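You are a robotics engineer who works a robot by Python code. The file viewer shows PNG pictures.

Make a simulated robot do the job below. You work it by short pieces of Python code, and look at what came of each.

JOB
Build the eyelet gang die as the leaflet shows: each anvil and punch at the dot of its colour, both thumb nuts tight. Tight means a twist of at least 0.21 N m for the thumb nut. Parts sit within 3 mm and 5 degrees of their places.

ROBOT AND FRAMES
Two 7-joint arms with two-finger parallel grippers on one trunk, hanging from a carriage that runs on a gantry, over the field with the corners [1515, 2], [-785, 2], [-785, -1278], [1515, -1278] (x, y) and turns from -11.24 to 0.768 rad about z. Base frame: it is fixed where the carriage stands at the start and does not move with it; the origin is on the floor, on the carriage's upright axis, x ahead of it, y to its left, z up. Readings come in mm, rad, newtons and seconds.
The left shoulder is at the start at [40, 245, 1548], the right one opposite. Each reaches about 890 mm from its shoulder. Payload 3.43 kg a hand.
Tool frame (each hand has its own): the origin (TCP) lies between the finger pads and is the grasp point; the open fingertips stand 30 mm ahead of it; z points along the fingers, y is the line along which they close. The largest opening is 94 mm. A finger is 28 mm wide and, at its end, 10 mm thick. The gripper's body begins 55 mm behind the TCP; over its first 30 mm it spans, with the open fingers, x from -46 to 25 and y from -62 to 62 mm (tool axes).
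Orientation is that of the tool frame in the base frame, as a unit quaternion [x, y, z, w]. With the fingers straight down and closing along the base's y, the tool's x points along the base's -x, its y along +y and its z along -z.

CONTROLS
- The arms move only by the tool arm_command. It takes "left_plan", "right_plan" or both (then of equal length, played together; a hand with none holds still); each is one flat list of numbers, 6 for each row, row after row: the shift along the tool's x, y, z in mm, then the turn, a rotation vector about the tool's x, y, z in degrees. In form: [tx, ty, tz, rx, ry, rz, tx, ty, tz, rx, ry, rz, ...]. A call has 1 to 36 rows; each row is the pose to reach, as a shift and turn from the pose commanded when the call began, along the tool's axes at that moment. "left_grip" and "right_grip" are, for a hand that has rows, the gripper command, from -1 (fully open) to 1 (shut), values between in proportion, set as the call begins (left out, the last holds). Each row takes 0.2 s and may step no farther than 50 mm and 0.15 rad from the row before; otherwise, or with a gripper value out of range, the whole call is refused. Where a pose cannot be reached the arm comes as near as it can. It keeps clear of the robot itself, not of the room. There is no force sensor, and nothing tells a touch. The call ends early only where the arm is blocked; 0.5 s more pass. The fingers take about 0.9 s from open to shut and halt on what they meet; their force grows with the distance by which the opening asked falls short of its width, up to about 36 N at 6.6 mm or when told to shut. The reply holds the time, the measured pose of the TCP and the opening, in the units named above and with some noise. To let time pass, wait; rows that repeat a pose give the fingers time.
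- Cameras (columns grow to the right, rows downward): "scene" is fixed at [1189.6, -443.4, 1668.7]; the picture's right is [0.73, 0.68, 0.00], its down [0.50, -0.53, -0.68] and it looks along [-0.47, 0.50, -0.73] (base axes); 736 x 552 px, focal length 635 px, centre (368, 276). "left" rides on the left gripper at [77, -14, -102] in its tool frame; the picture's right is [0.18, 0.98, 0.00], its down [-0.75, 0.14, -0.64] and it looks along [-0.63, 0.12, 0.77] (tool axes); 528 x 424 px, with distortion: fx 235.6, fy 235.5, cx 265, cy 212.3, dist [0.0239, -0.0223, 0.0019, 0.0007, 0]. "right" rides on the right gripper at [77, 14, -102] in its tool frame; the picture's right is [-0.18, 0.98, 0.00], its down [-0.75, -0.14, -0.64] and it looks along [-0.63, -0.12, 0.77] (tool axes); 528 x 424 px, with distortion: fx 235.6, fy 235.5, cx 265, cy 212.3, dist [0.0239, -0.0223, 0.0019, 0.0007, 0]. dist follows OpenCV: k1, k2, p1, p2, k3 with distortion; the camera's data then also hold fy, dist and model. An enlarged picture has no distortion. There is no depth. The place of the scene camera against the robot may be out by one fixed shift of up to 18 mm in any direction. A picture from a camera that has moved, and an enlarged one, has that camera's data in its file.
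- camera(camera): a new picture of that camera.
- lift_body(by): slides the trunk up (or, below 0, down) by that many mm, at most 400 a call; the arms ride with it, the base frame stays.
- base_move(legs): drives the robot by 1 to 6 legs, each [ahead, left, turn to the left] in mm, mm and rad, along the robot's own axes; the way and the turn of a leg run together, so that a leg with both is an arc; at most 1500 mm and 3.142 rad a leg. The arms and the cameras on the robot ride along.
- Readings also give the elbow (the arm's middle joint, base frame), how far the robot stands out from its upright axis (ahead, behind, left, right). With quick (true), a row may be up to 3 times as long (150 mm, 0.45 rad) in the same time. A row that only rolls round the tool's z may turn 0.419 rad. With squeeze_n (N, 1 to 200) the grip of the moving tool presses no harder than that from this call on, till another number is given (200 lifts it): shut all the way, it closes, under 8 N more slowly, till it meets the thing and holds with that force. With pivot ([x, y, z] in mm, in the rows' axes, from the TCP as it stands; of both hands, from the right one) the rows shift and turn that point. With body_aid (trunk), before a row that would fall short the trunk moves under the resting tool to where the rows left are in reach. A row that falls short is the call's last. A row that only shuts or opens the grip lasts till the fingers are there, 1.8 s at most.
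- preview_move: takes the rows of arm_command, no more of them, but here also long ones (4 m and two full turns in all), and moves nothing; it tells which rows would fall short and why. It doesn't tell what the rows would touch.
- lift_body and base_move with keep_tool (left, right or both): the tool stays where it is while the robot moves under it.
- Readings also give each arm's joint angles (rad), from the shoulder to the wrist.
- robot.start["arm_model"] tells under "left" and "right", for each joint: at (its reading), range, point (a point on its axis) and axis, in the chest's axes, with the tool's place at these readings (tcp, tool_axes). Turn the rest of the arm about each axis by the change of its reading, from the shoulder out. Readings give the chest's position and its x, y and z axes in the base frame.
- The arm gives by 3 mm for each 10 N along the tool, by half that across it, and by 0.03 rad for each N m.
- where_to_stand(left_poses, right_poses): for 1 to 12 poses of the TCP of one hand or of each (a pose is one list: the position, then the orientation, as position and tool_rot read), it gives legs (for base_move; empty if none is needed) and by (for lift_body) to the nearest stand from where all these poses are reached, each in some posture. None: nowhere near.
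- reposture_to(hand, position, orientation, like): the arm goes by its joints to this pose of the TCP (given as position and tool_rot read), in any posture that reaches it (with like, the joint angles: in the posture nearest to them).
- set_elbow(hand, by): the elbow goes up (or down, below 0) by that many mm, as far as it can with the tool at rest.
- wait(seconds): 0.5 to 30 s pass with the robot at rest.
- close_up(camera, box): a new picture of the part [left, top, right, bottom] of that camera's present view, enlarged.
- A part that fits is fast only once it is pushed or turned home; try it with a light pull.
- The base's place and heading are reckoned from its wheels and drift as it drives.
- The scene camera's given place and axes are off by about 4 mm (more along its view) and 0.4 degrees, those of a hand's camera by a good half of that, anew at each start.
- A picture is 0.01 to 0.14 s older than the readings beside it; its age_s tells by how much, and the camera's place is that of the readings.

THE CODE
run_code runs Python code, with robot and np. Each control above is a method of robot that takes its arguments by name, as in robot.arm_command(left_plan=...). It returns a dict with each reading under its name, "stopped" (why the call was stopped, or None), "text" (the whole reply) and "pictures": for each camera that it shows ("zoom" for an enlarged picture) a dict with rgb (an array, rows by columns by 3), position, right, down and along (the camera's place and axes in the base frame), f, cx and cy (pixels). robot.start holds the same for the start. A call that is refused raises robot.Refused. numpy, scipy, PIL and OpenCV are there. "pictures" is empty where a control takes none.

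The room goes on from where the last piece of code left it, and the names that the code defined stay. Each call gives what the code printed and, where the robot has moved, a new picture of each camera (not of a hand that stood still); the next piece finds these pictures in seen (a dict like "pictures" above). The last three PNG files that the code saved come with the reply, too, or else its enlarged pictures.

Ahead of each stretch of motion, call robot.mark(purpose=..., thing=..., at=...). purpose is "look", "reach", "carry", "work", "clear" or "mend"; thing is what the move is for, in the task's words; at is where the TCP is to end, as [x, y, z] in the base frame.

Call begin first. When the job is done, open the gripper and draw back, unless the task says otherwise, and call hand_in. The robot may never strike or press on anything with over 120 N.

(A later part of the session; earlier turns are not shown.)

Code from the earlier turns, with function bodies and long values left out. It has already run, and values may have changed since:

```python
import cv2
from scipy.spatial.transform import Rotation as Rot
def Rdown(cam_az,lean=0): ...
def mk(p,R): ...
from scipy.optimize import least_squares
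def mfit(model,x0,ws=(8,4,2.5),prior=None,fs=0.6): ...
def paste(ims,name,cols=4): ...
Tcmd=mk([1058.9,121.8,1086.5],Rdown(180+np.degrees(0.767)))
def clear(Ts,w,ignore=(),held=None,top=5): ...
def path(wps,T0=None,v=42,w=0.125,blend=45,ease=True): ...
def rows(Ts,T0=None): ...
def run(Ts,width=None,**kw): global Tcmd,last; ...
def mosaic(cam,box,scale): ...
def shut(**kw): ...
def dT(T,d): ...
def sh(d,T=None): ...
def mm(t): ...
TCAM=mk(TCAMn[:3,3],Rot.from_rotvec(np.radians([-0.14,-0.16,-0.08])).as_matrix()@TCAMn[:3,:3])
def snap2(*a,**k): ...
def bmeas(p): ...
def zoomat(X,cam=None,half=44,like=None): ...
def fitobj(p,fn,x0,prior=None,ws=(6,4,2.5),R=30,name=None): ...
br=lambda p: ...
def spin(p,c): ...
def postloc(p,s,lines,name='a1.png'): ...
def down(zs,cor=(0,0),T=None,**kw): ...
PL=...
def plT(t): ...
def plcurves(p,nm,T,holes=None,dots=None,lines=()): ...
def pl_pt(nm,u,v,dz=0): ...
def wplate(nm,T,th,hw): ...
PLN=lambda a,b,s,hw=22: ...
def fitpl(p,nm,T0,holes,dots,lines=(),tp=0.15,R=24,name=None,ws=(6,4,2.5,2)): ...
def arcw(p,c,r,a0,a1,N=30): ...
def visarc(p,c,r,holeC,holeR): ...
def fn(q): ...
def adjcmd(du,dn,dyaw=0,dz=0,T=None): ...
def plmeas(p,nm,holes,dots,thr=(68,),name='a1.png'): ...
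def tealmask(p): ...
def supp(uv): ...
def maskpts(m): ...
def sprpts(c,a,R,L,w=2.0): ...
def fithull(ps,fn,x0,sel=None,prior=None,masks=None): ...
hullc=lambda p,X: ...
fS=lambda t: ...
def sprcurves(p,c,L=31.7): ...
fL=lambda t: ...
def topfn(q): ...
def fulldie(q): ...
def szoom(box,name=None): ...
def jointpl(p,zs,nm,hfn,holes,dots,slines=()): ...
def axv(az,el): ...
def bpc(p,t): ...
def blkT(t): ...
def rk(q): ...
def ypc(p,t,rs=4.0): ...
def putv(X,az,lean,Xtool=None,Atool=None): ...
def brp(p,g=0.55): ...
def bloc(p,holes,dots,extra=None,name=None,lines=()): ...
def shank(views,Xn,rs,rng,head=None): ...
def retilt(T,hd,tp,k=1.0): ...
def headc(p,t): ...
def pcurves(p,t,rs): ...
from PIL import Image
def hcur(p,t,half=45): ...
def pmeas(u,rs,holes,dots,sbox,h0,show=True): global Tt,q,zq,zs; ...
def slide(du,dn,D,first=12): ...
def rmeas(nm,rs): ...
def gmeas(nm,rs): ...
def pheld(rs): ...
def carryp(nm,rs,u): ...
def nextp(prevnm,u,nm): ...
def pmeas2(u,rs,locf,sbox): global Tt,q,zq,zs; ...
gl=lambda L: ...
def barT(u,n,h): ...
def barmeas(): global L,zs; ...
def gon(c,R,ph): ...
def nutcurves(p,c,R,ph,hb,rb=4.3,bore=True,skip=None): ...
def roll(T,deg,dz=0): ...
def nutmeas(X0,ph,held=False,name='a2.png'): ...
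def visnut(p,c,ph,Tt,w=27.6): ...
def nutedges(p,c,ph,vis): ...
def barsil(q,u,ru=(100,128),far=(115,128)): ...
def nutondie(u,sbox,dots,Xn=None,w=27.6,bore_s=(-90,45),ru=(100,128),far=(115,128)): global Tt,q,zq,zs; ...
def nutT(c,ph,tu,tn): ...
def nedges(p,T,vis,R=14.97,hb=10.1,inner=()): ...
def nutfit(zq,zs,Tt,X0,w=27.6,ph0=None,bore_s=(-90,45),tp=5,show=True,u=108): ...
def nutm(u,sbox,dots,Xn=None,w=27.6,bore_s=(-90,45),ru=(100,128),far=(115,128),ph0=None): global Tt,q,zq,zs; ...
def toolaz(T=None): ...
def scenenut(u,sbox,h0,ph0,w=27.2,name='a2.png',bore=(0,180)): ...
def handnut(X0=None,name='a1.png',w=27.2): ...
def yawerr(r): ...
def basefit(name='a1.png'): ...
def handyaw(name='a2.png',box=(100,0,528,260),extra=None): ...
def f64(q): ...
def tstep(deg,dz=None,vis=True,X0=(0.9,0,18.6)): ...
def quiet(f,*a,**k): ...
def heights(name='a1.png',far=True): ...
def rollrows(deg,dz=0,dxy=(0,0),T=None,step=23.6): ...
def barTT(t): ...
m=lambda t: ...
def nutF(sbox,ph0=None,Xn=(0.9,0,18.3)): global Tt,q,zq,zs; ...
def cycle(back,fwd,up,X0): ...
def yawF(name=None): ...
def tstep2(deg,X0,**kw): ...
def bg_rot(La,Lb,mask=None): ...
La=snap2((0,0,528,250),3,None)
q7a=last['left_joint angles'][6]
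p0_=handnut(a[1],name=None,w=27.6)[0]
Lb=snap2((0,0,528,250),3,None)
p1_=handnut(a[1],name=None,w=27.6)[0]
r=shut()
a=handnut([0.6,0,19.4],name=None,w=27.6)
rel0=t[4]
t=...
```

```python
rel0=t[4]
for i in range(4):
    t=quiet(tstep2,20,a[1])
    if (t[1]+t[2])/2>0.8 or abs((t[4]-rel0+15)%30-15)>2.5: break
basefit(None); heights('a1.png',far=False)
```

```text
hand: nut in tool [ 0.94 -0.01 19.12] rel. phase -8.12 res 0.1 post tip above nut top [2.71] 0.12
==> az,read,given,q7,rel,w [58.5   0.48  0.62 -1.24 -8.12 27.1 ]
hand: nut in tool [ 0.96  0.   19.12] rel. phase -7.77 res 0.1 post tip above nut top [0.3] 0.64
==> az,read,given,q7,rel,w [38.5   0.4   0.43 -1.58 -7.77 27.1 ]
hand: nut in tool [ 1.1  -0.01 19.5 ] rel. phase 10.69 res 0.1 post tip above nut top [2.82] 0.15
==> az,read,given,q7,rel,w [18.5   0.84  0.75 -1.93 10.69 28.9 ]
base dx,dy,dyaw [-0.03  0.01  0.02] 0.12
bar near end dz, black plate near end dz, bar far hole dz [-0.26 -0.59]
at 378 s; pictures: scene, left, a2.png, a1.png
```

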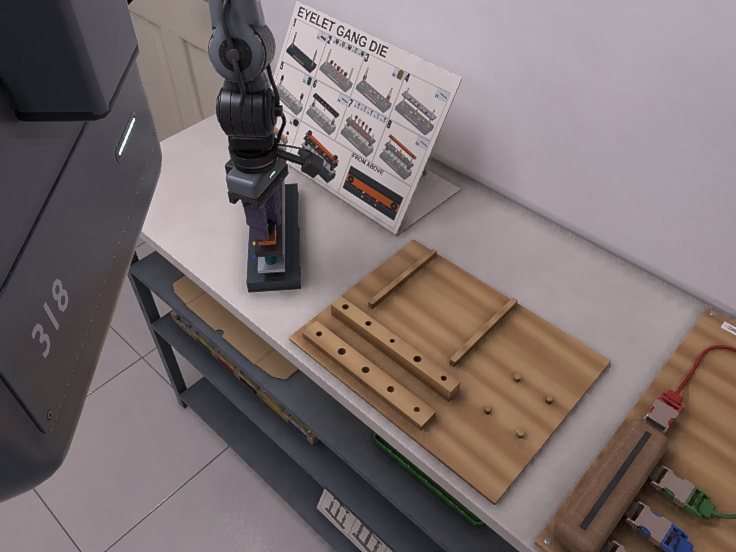

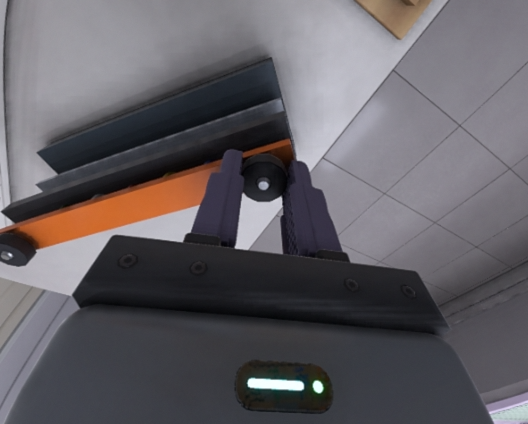

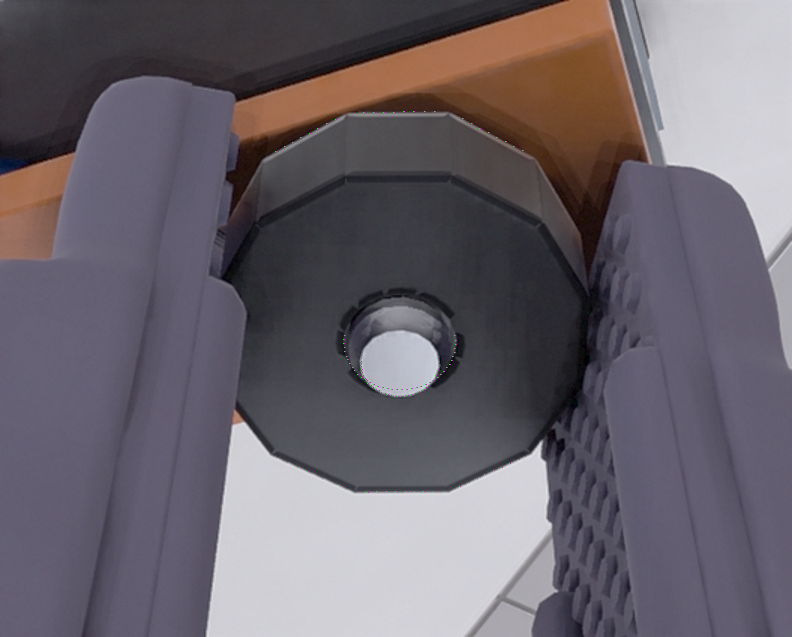

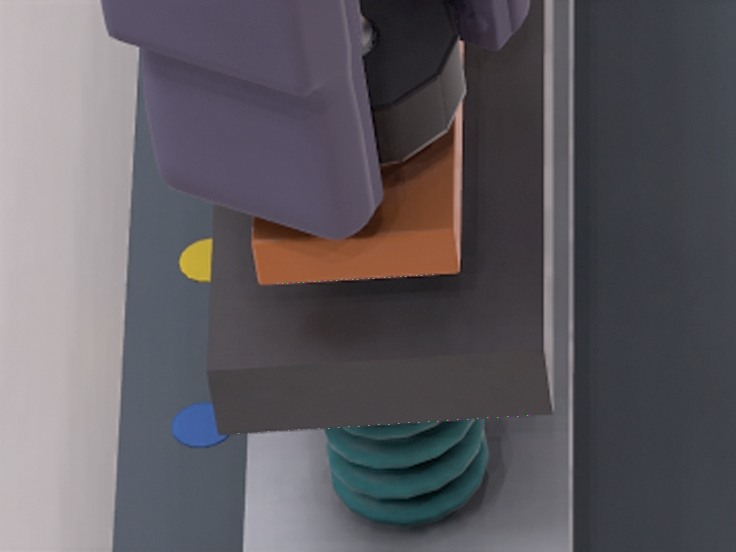

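```python
robot.mark(purpose='clear',thing='thumb nut',at=list(Tcmd[:3,3]+[0,0,32]))
r=run([Tcmd],width=40); print('unloaded',yawerr(r))
G=mk([401.5,140.4,1011.7],Rdown(117,0))
m1=mk(Tcmd[:3,3]+[0,0,32],Rdown(25,0)); m2=mk(G[:3,3]+[0,0,32],Rdown(112,0))
P=path([m1,m2,G],blend=14,w=0.14)
c=clear(P,40,top=5);print(len(P),c);t=robot.preview_move(left_plan=rows(P))['text'];print(t)
assert c[0][0]>3 and 'every row' in t
robot.mark(purpose='reach',thing='thumb nut',at=list(G[:3,3]))
r=run(P); a=handnut([0.7,0,19.0],w=40); heights('a2.png',far=False)
```

```text
n 1 t 378.7 pos [ 562.    -3.3 1010.7] err [-0.7   0.31 -0.9 ] rot [0.11 0.02 0.03] w 39.5 q [-0.35  1.68 -1.14  2.   -0.09 -0.32 -1.94] chest 1550.3 None ["left joints allow a turn about the tool's z of: [1.047, -4.887]"]
unloaded 0.029047960584169596
14 [(4.8, 'fing', 'nutF', 13), (5.1, 'fing', 'orange', 13), (11.0, 'fing', 'nutN', 0), (15.6, 'fing', 'farpost', 13), (15.8, 'fing', 'fartip', 13)]
every row is in reach
n 14 t 382.0 pos [ 401.3  140.9 1011.9] err [-0.2  0.5  0.2] rot [ 0.16  0.04 -0.18] w 39.5 q [-0.16  1.63 -1.36  1.35 -0.04  0.28 -0.3 ] chest 1551.1 None ["left joints allow a turn about the tool's z of: [2.618, -3.316]"]
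hand: nut in tool [ 1.43  0.91 17.94] rel. phase -14.69 res 0.16 post tip above nut top [2.31] 0.14
bar near end dz, black plate near end dz, bar far hole dz [-0.26 -0.59]
at 382 s; pictures: scene, left, a1.png, a2.png
```

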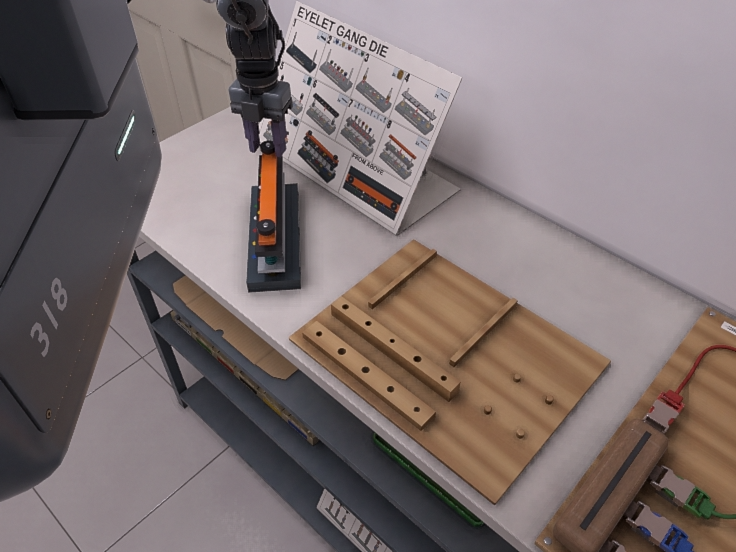

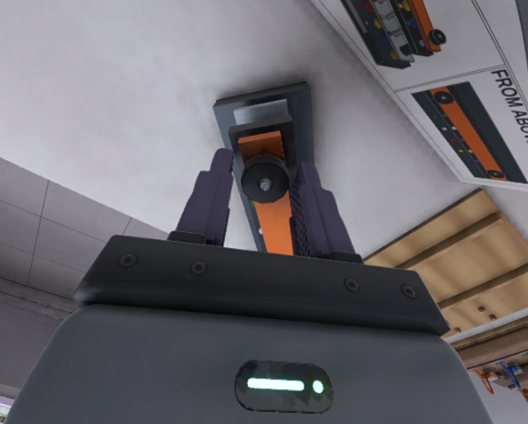

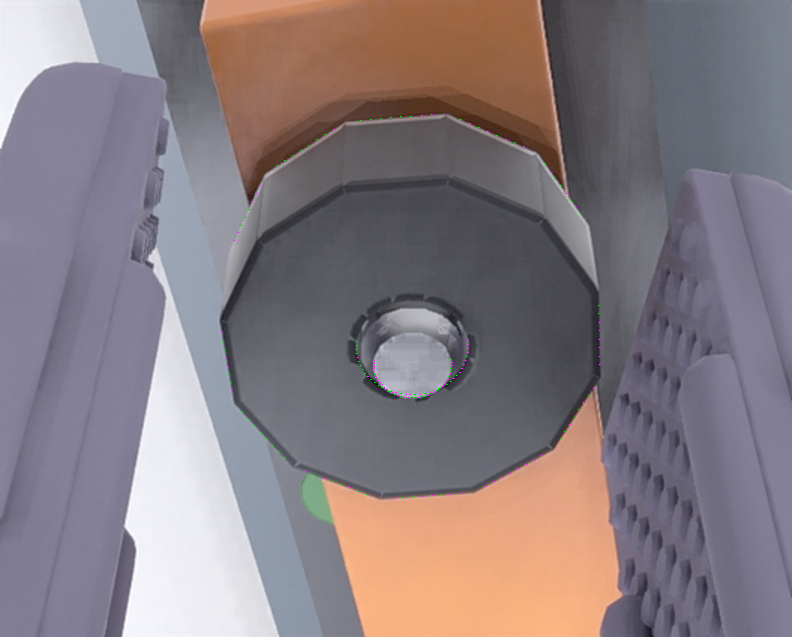

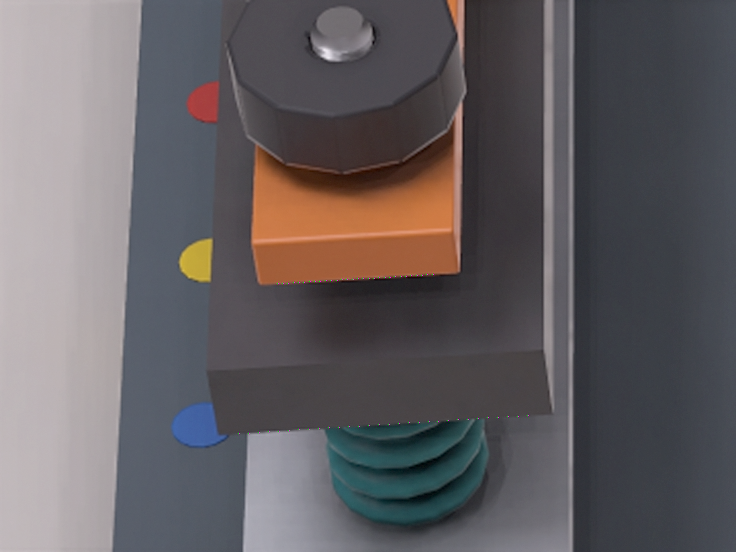

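```python
robot.mark(purpose='work',thing='thumb nut',at=list(Tcmd[:3,3]))
r=shut(); a=handnut([1.1,0.2,18.3],name=None,w=28.0); rel0=a[0]
for i in range(4):
    t=quiet(tstep2,16,a[1])
    if (t[1]+t[2])/2>0.8 or abs((t[4]-rel0+15)%30-15)>2.5: break
basefit(None); heights('a1.png',far=False)
```

```text
n 1 t 382.9 pos [ 401.4  141.5 1012. ] err [-0.1  1.1  0.3] rot [ 0.35 -0.08 -0.18] w 28.7 q [-0.16  1.63 -1.36  1.35 -0.04  0.28 -0.3 ] chest 1551.1 None ["left joints allow a turn about the tool's z of: [2.618, -3.316]"]
hand: nut in tool [ 0.52  0.04 18.05] rel. phase -14.68 res 0.14 post tip above nut top [2.3] 0.15
hand: nut in tool [ 1.88 -0.02 17.91] rel. phase 1.54 res 0.18 post tip above nut top [2.29] 0.13
==> az,read,given,q7,rel,w [101.    -0.04  -0.02  -0.58   1.54  27.9 ]
base dx,dy,dyaw [-0.04  0.01  0.02] 0.09
bar near end dz, black plate near end dz, bar far hole dz [-0.25 -0.59]
at 384 s; pictures: scene, left, a2.png, a1.png
```

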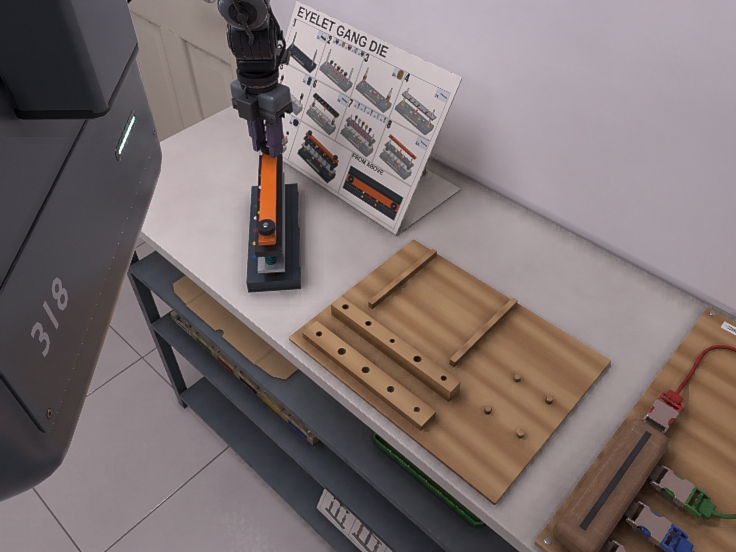

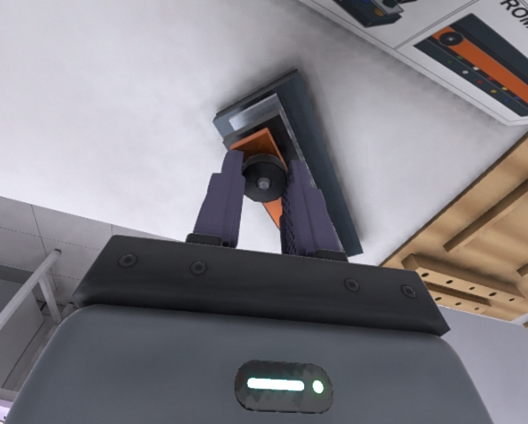

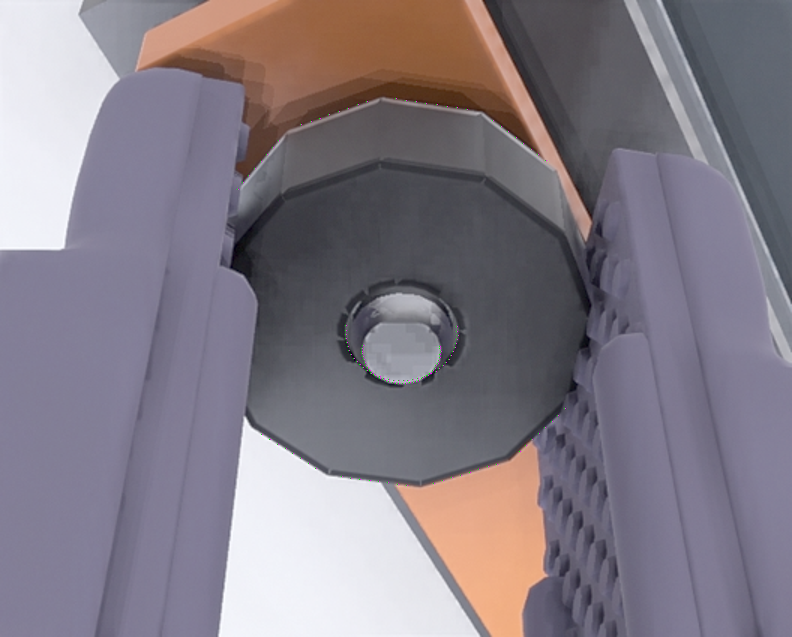

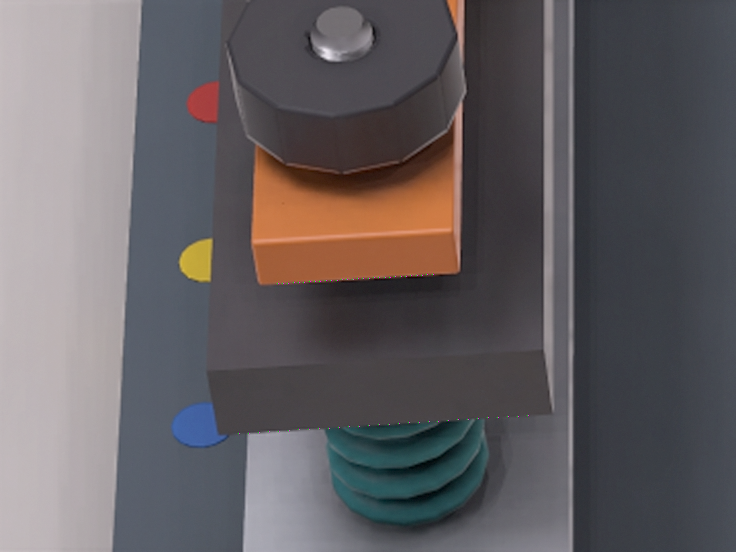

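```python
for d_ in (5,4):
    t=quiet(tstep2,d_,[1.5,0,18.0])
    if (t[1]+t[2])/2>0.65: break
basefit(None)
```

```text
hand: nut in tool [ 1.42  0.04 18.07] rel. phase 5.18 res 0.15 post tip above nut top [2.34] 0.12
==> az,read,given,q7,rel,w [96.    0.49  0.61 -0.66  5.18 27.  ]
hand: nut in tool [ 2.    0.02 18.09] rel. phase 9.03 res 0.15 post tip above nut top [2.35] 0.11
==> az,read,given,q7,rel,w [92.    1.08  1.2  -0.71  9.03 26.9 ]
base dx,dy,dyaw [-0.05  0.01  0.02] 0.1
at 385 s; pictures: scene, left, a2.png
```

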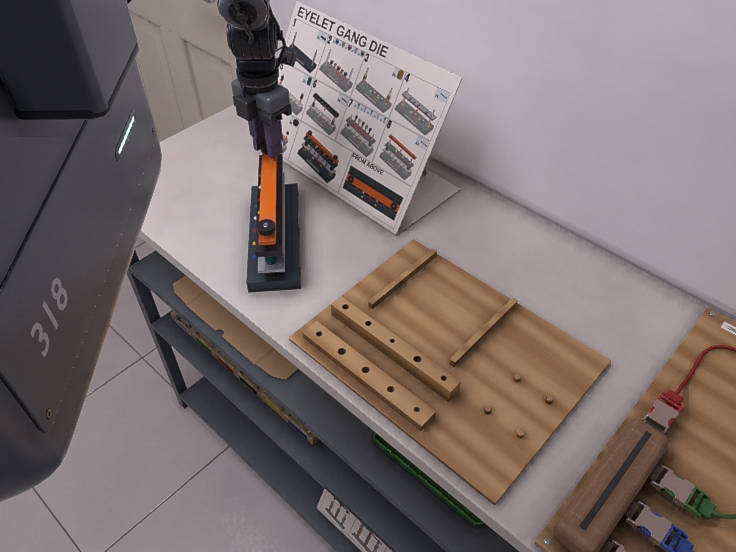

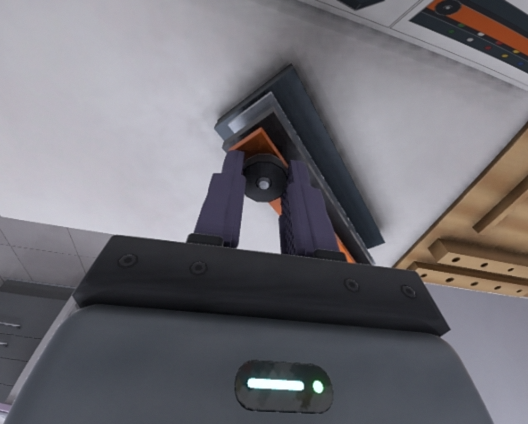

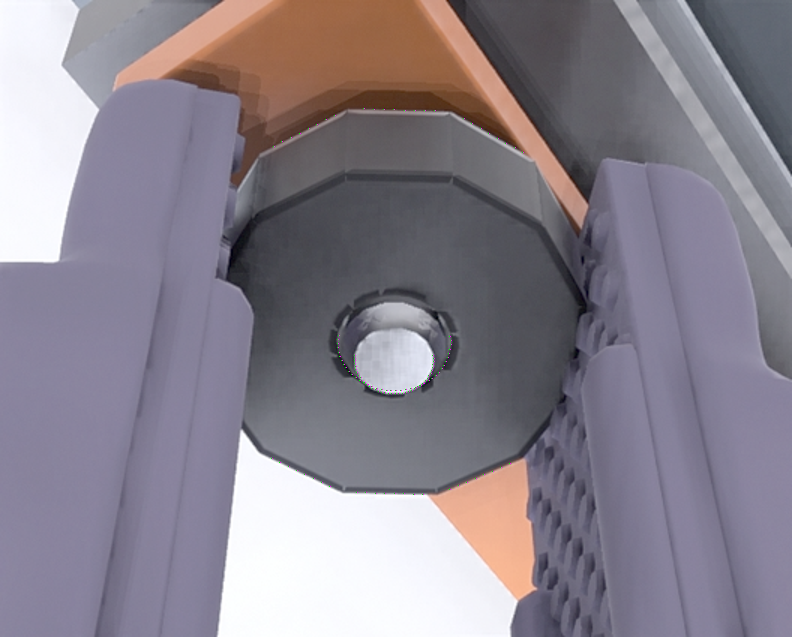

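```python
G=sh([30,-70,150])
robot.mark(purpose='clear',thing='thumb nut',at=list(G[:3,3]))
r=run([Tcmd],width=60); print('unloaded',yawerr(r))
P=path([sh([0,0,60]),G],blend=30)
c=clear(P,60,top=3);t=robot.preview_move(left_plan=rows(P))['text'];print(c,t)
assert 'every row' in t and c[0][0]>5
r=run(P)
L=snap2((100,20,528,330),3,None);Image.fromarray(brp(L,0.7)['rgb']).save('a1.png')
z=mosaic('scene',(225,130,335,300),6);Image.fromarray(brp(z,0.7)['rgb']).save('a2.png')
```

```text
n 1 t 386.6 pos [ 401.7  141.9 1011.7] err [0.2  1.5  0.09] rot [-0.16  0.16 -0.06] w 59.9 q [-0.19  1.63 -1.33  1.35 -0.05  0.28 -0.73] chest 1551.1 None ["left joints allow a turn about the tool's z of: [2.269, -3.665]"]
unloaded -0.05520971170519793
[(18.1, 'fing', 'nutF', 0), (24.8, 'fing', 'orange', 0), (27.1, 'fing', 'fartip', 0)] every row is in reach
n 6 t 388.3 pos [ 432.    71.2 1160.3] err [ 0.5   0.8  -1.31] rot [-0.08  0.08 -0.06] w 59.9 q [-0.19  2.12 -1.52  1.94  0.14  0.17 -0.68] chest 1551.1 None ["left joints allow a turn about the tool's z of: [2.443, -4.014]"]
at 388 s; pictures: scene, left, a1.png, a2.png
```

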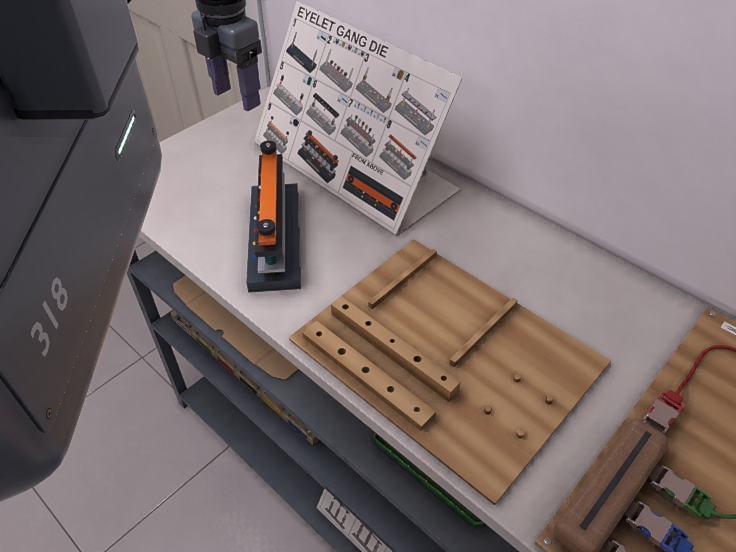

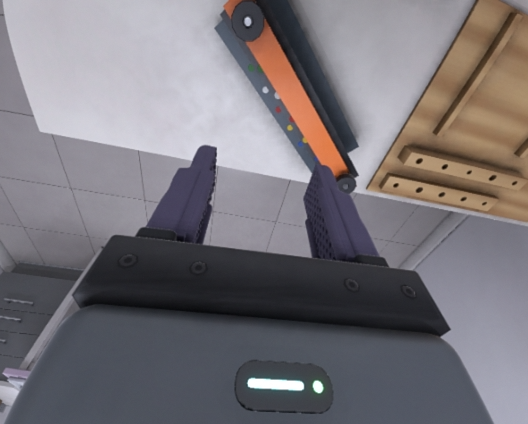

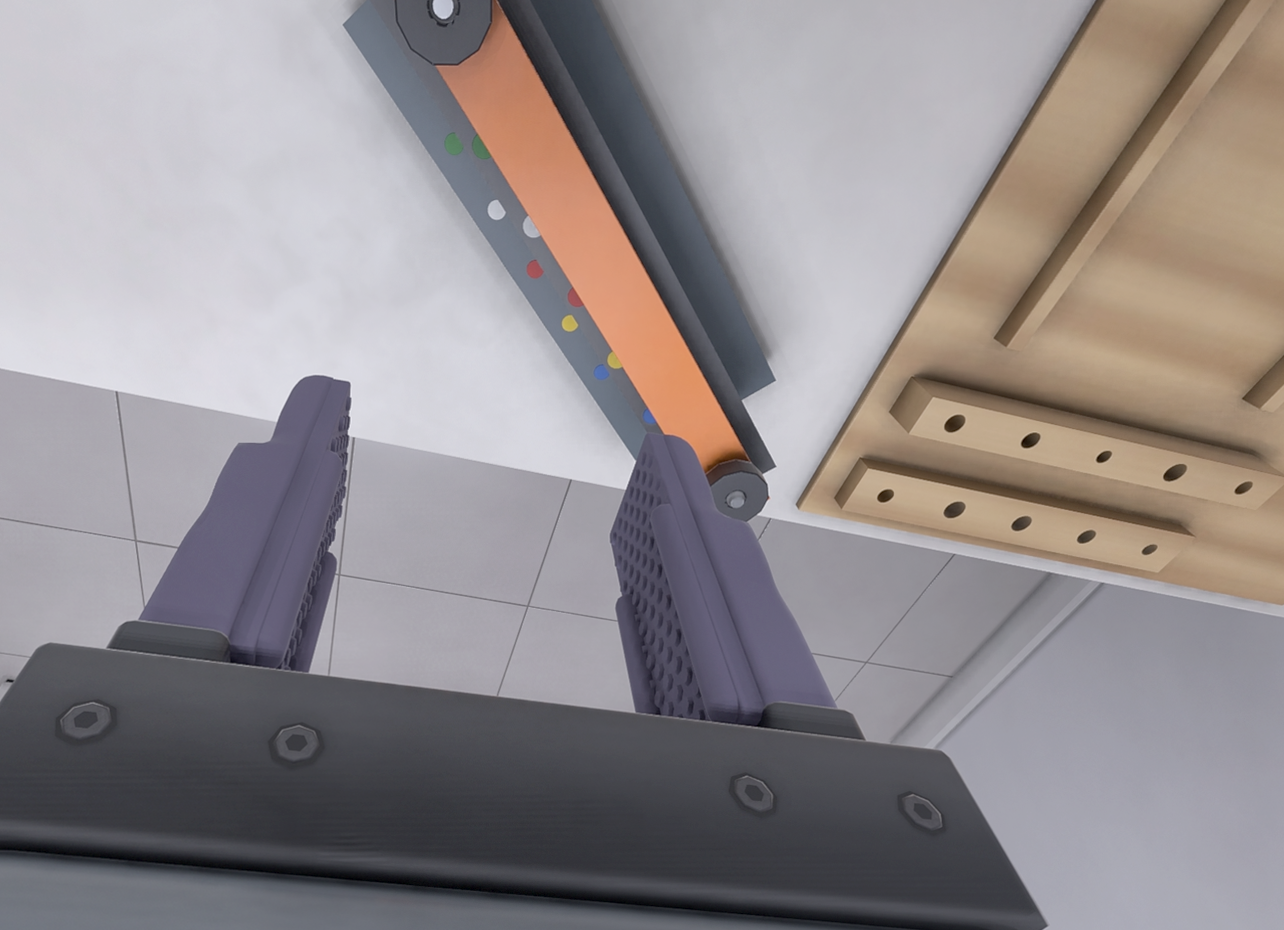

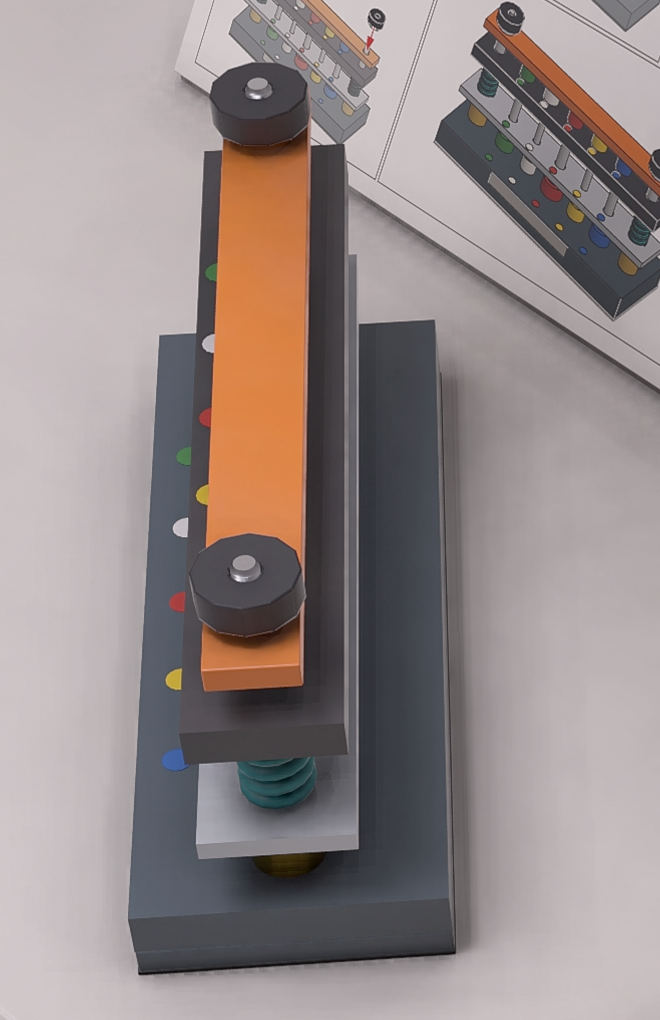

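```python
scenenut(108,[238,204,298,249],108.1,0,name=None); scenenut(-108,[238,126,298,171],108.5,0,name=None); basefit(None)
zz_=brp(szoom([200,130,370,258]),0.8);T=PL['orange']['T']
m=lambda t:plcurves(zz_,'orange',dT(T,[t[0]*0,0,t[1],0,0,t[2]])@mk([0,t[0],0],np.eye(3)),(),None,(PLN(-70,70,-1,12.95),((130,-10,-8),(130,10,-8))))
print('bar dn,dz,dyaw',mfit(m,[0,0,0.],ws=(5,3,2)))
s0=robot.start['pictures']['scene']['rgb'];s1=robot.camera(camera='scene')['pictures']['scene']['rgb']
paste([Image.fromarray(s0),Image.fromarray(s1)],'a1.png')
```

```text
scene nut n,h [  0.06 108.01] phase 15.6 rel. to closing flat -1.4 res 0.35
scene nut n,h [  0.03 108.49] phase 27.2 rel. to closing flat 10.2 res 0.32
base dx,dy,dyaw [-0.03  0.01  0.02] 0.11
bar dn,dz,dyaw (array([ 0.05, -0.16,  0.16]), 0.06300874053366276)
at 388 s; pictures: a1.png
```

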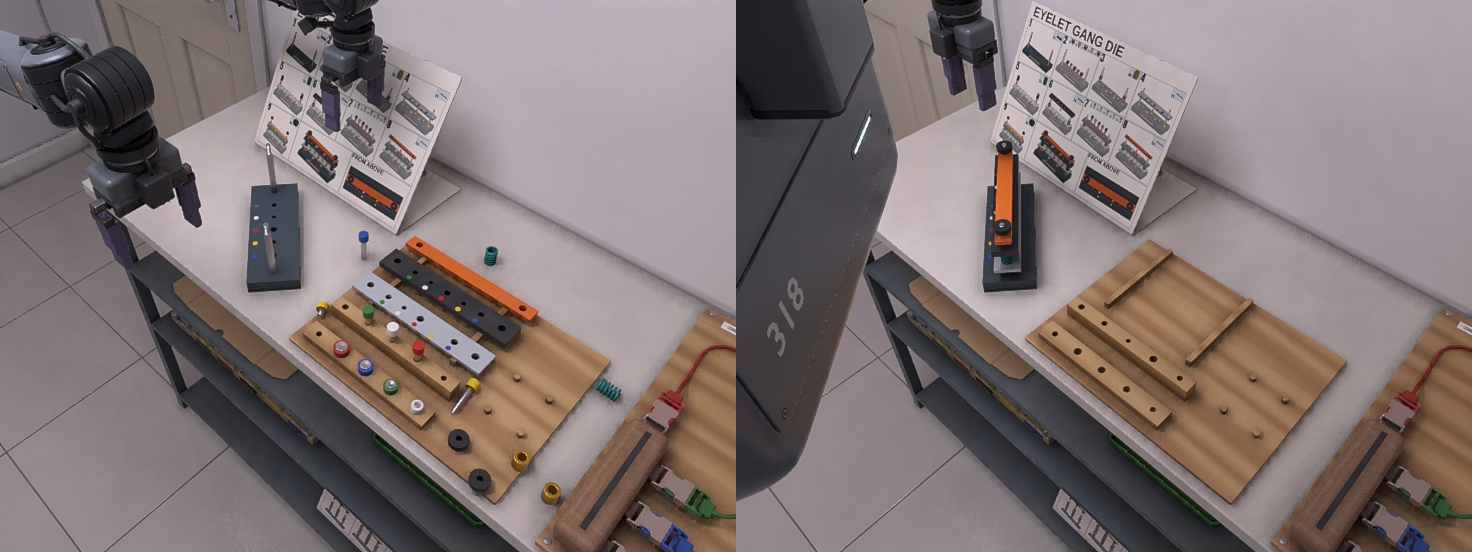

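Request:
hand_in()

```text
Handed in.
```

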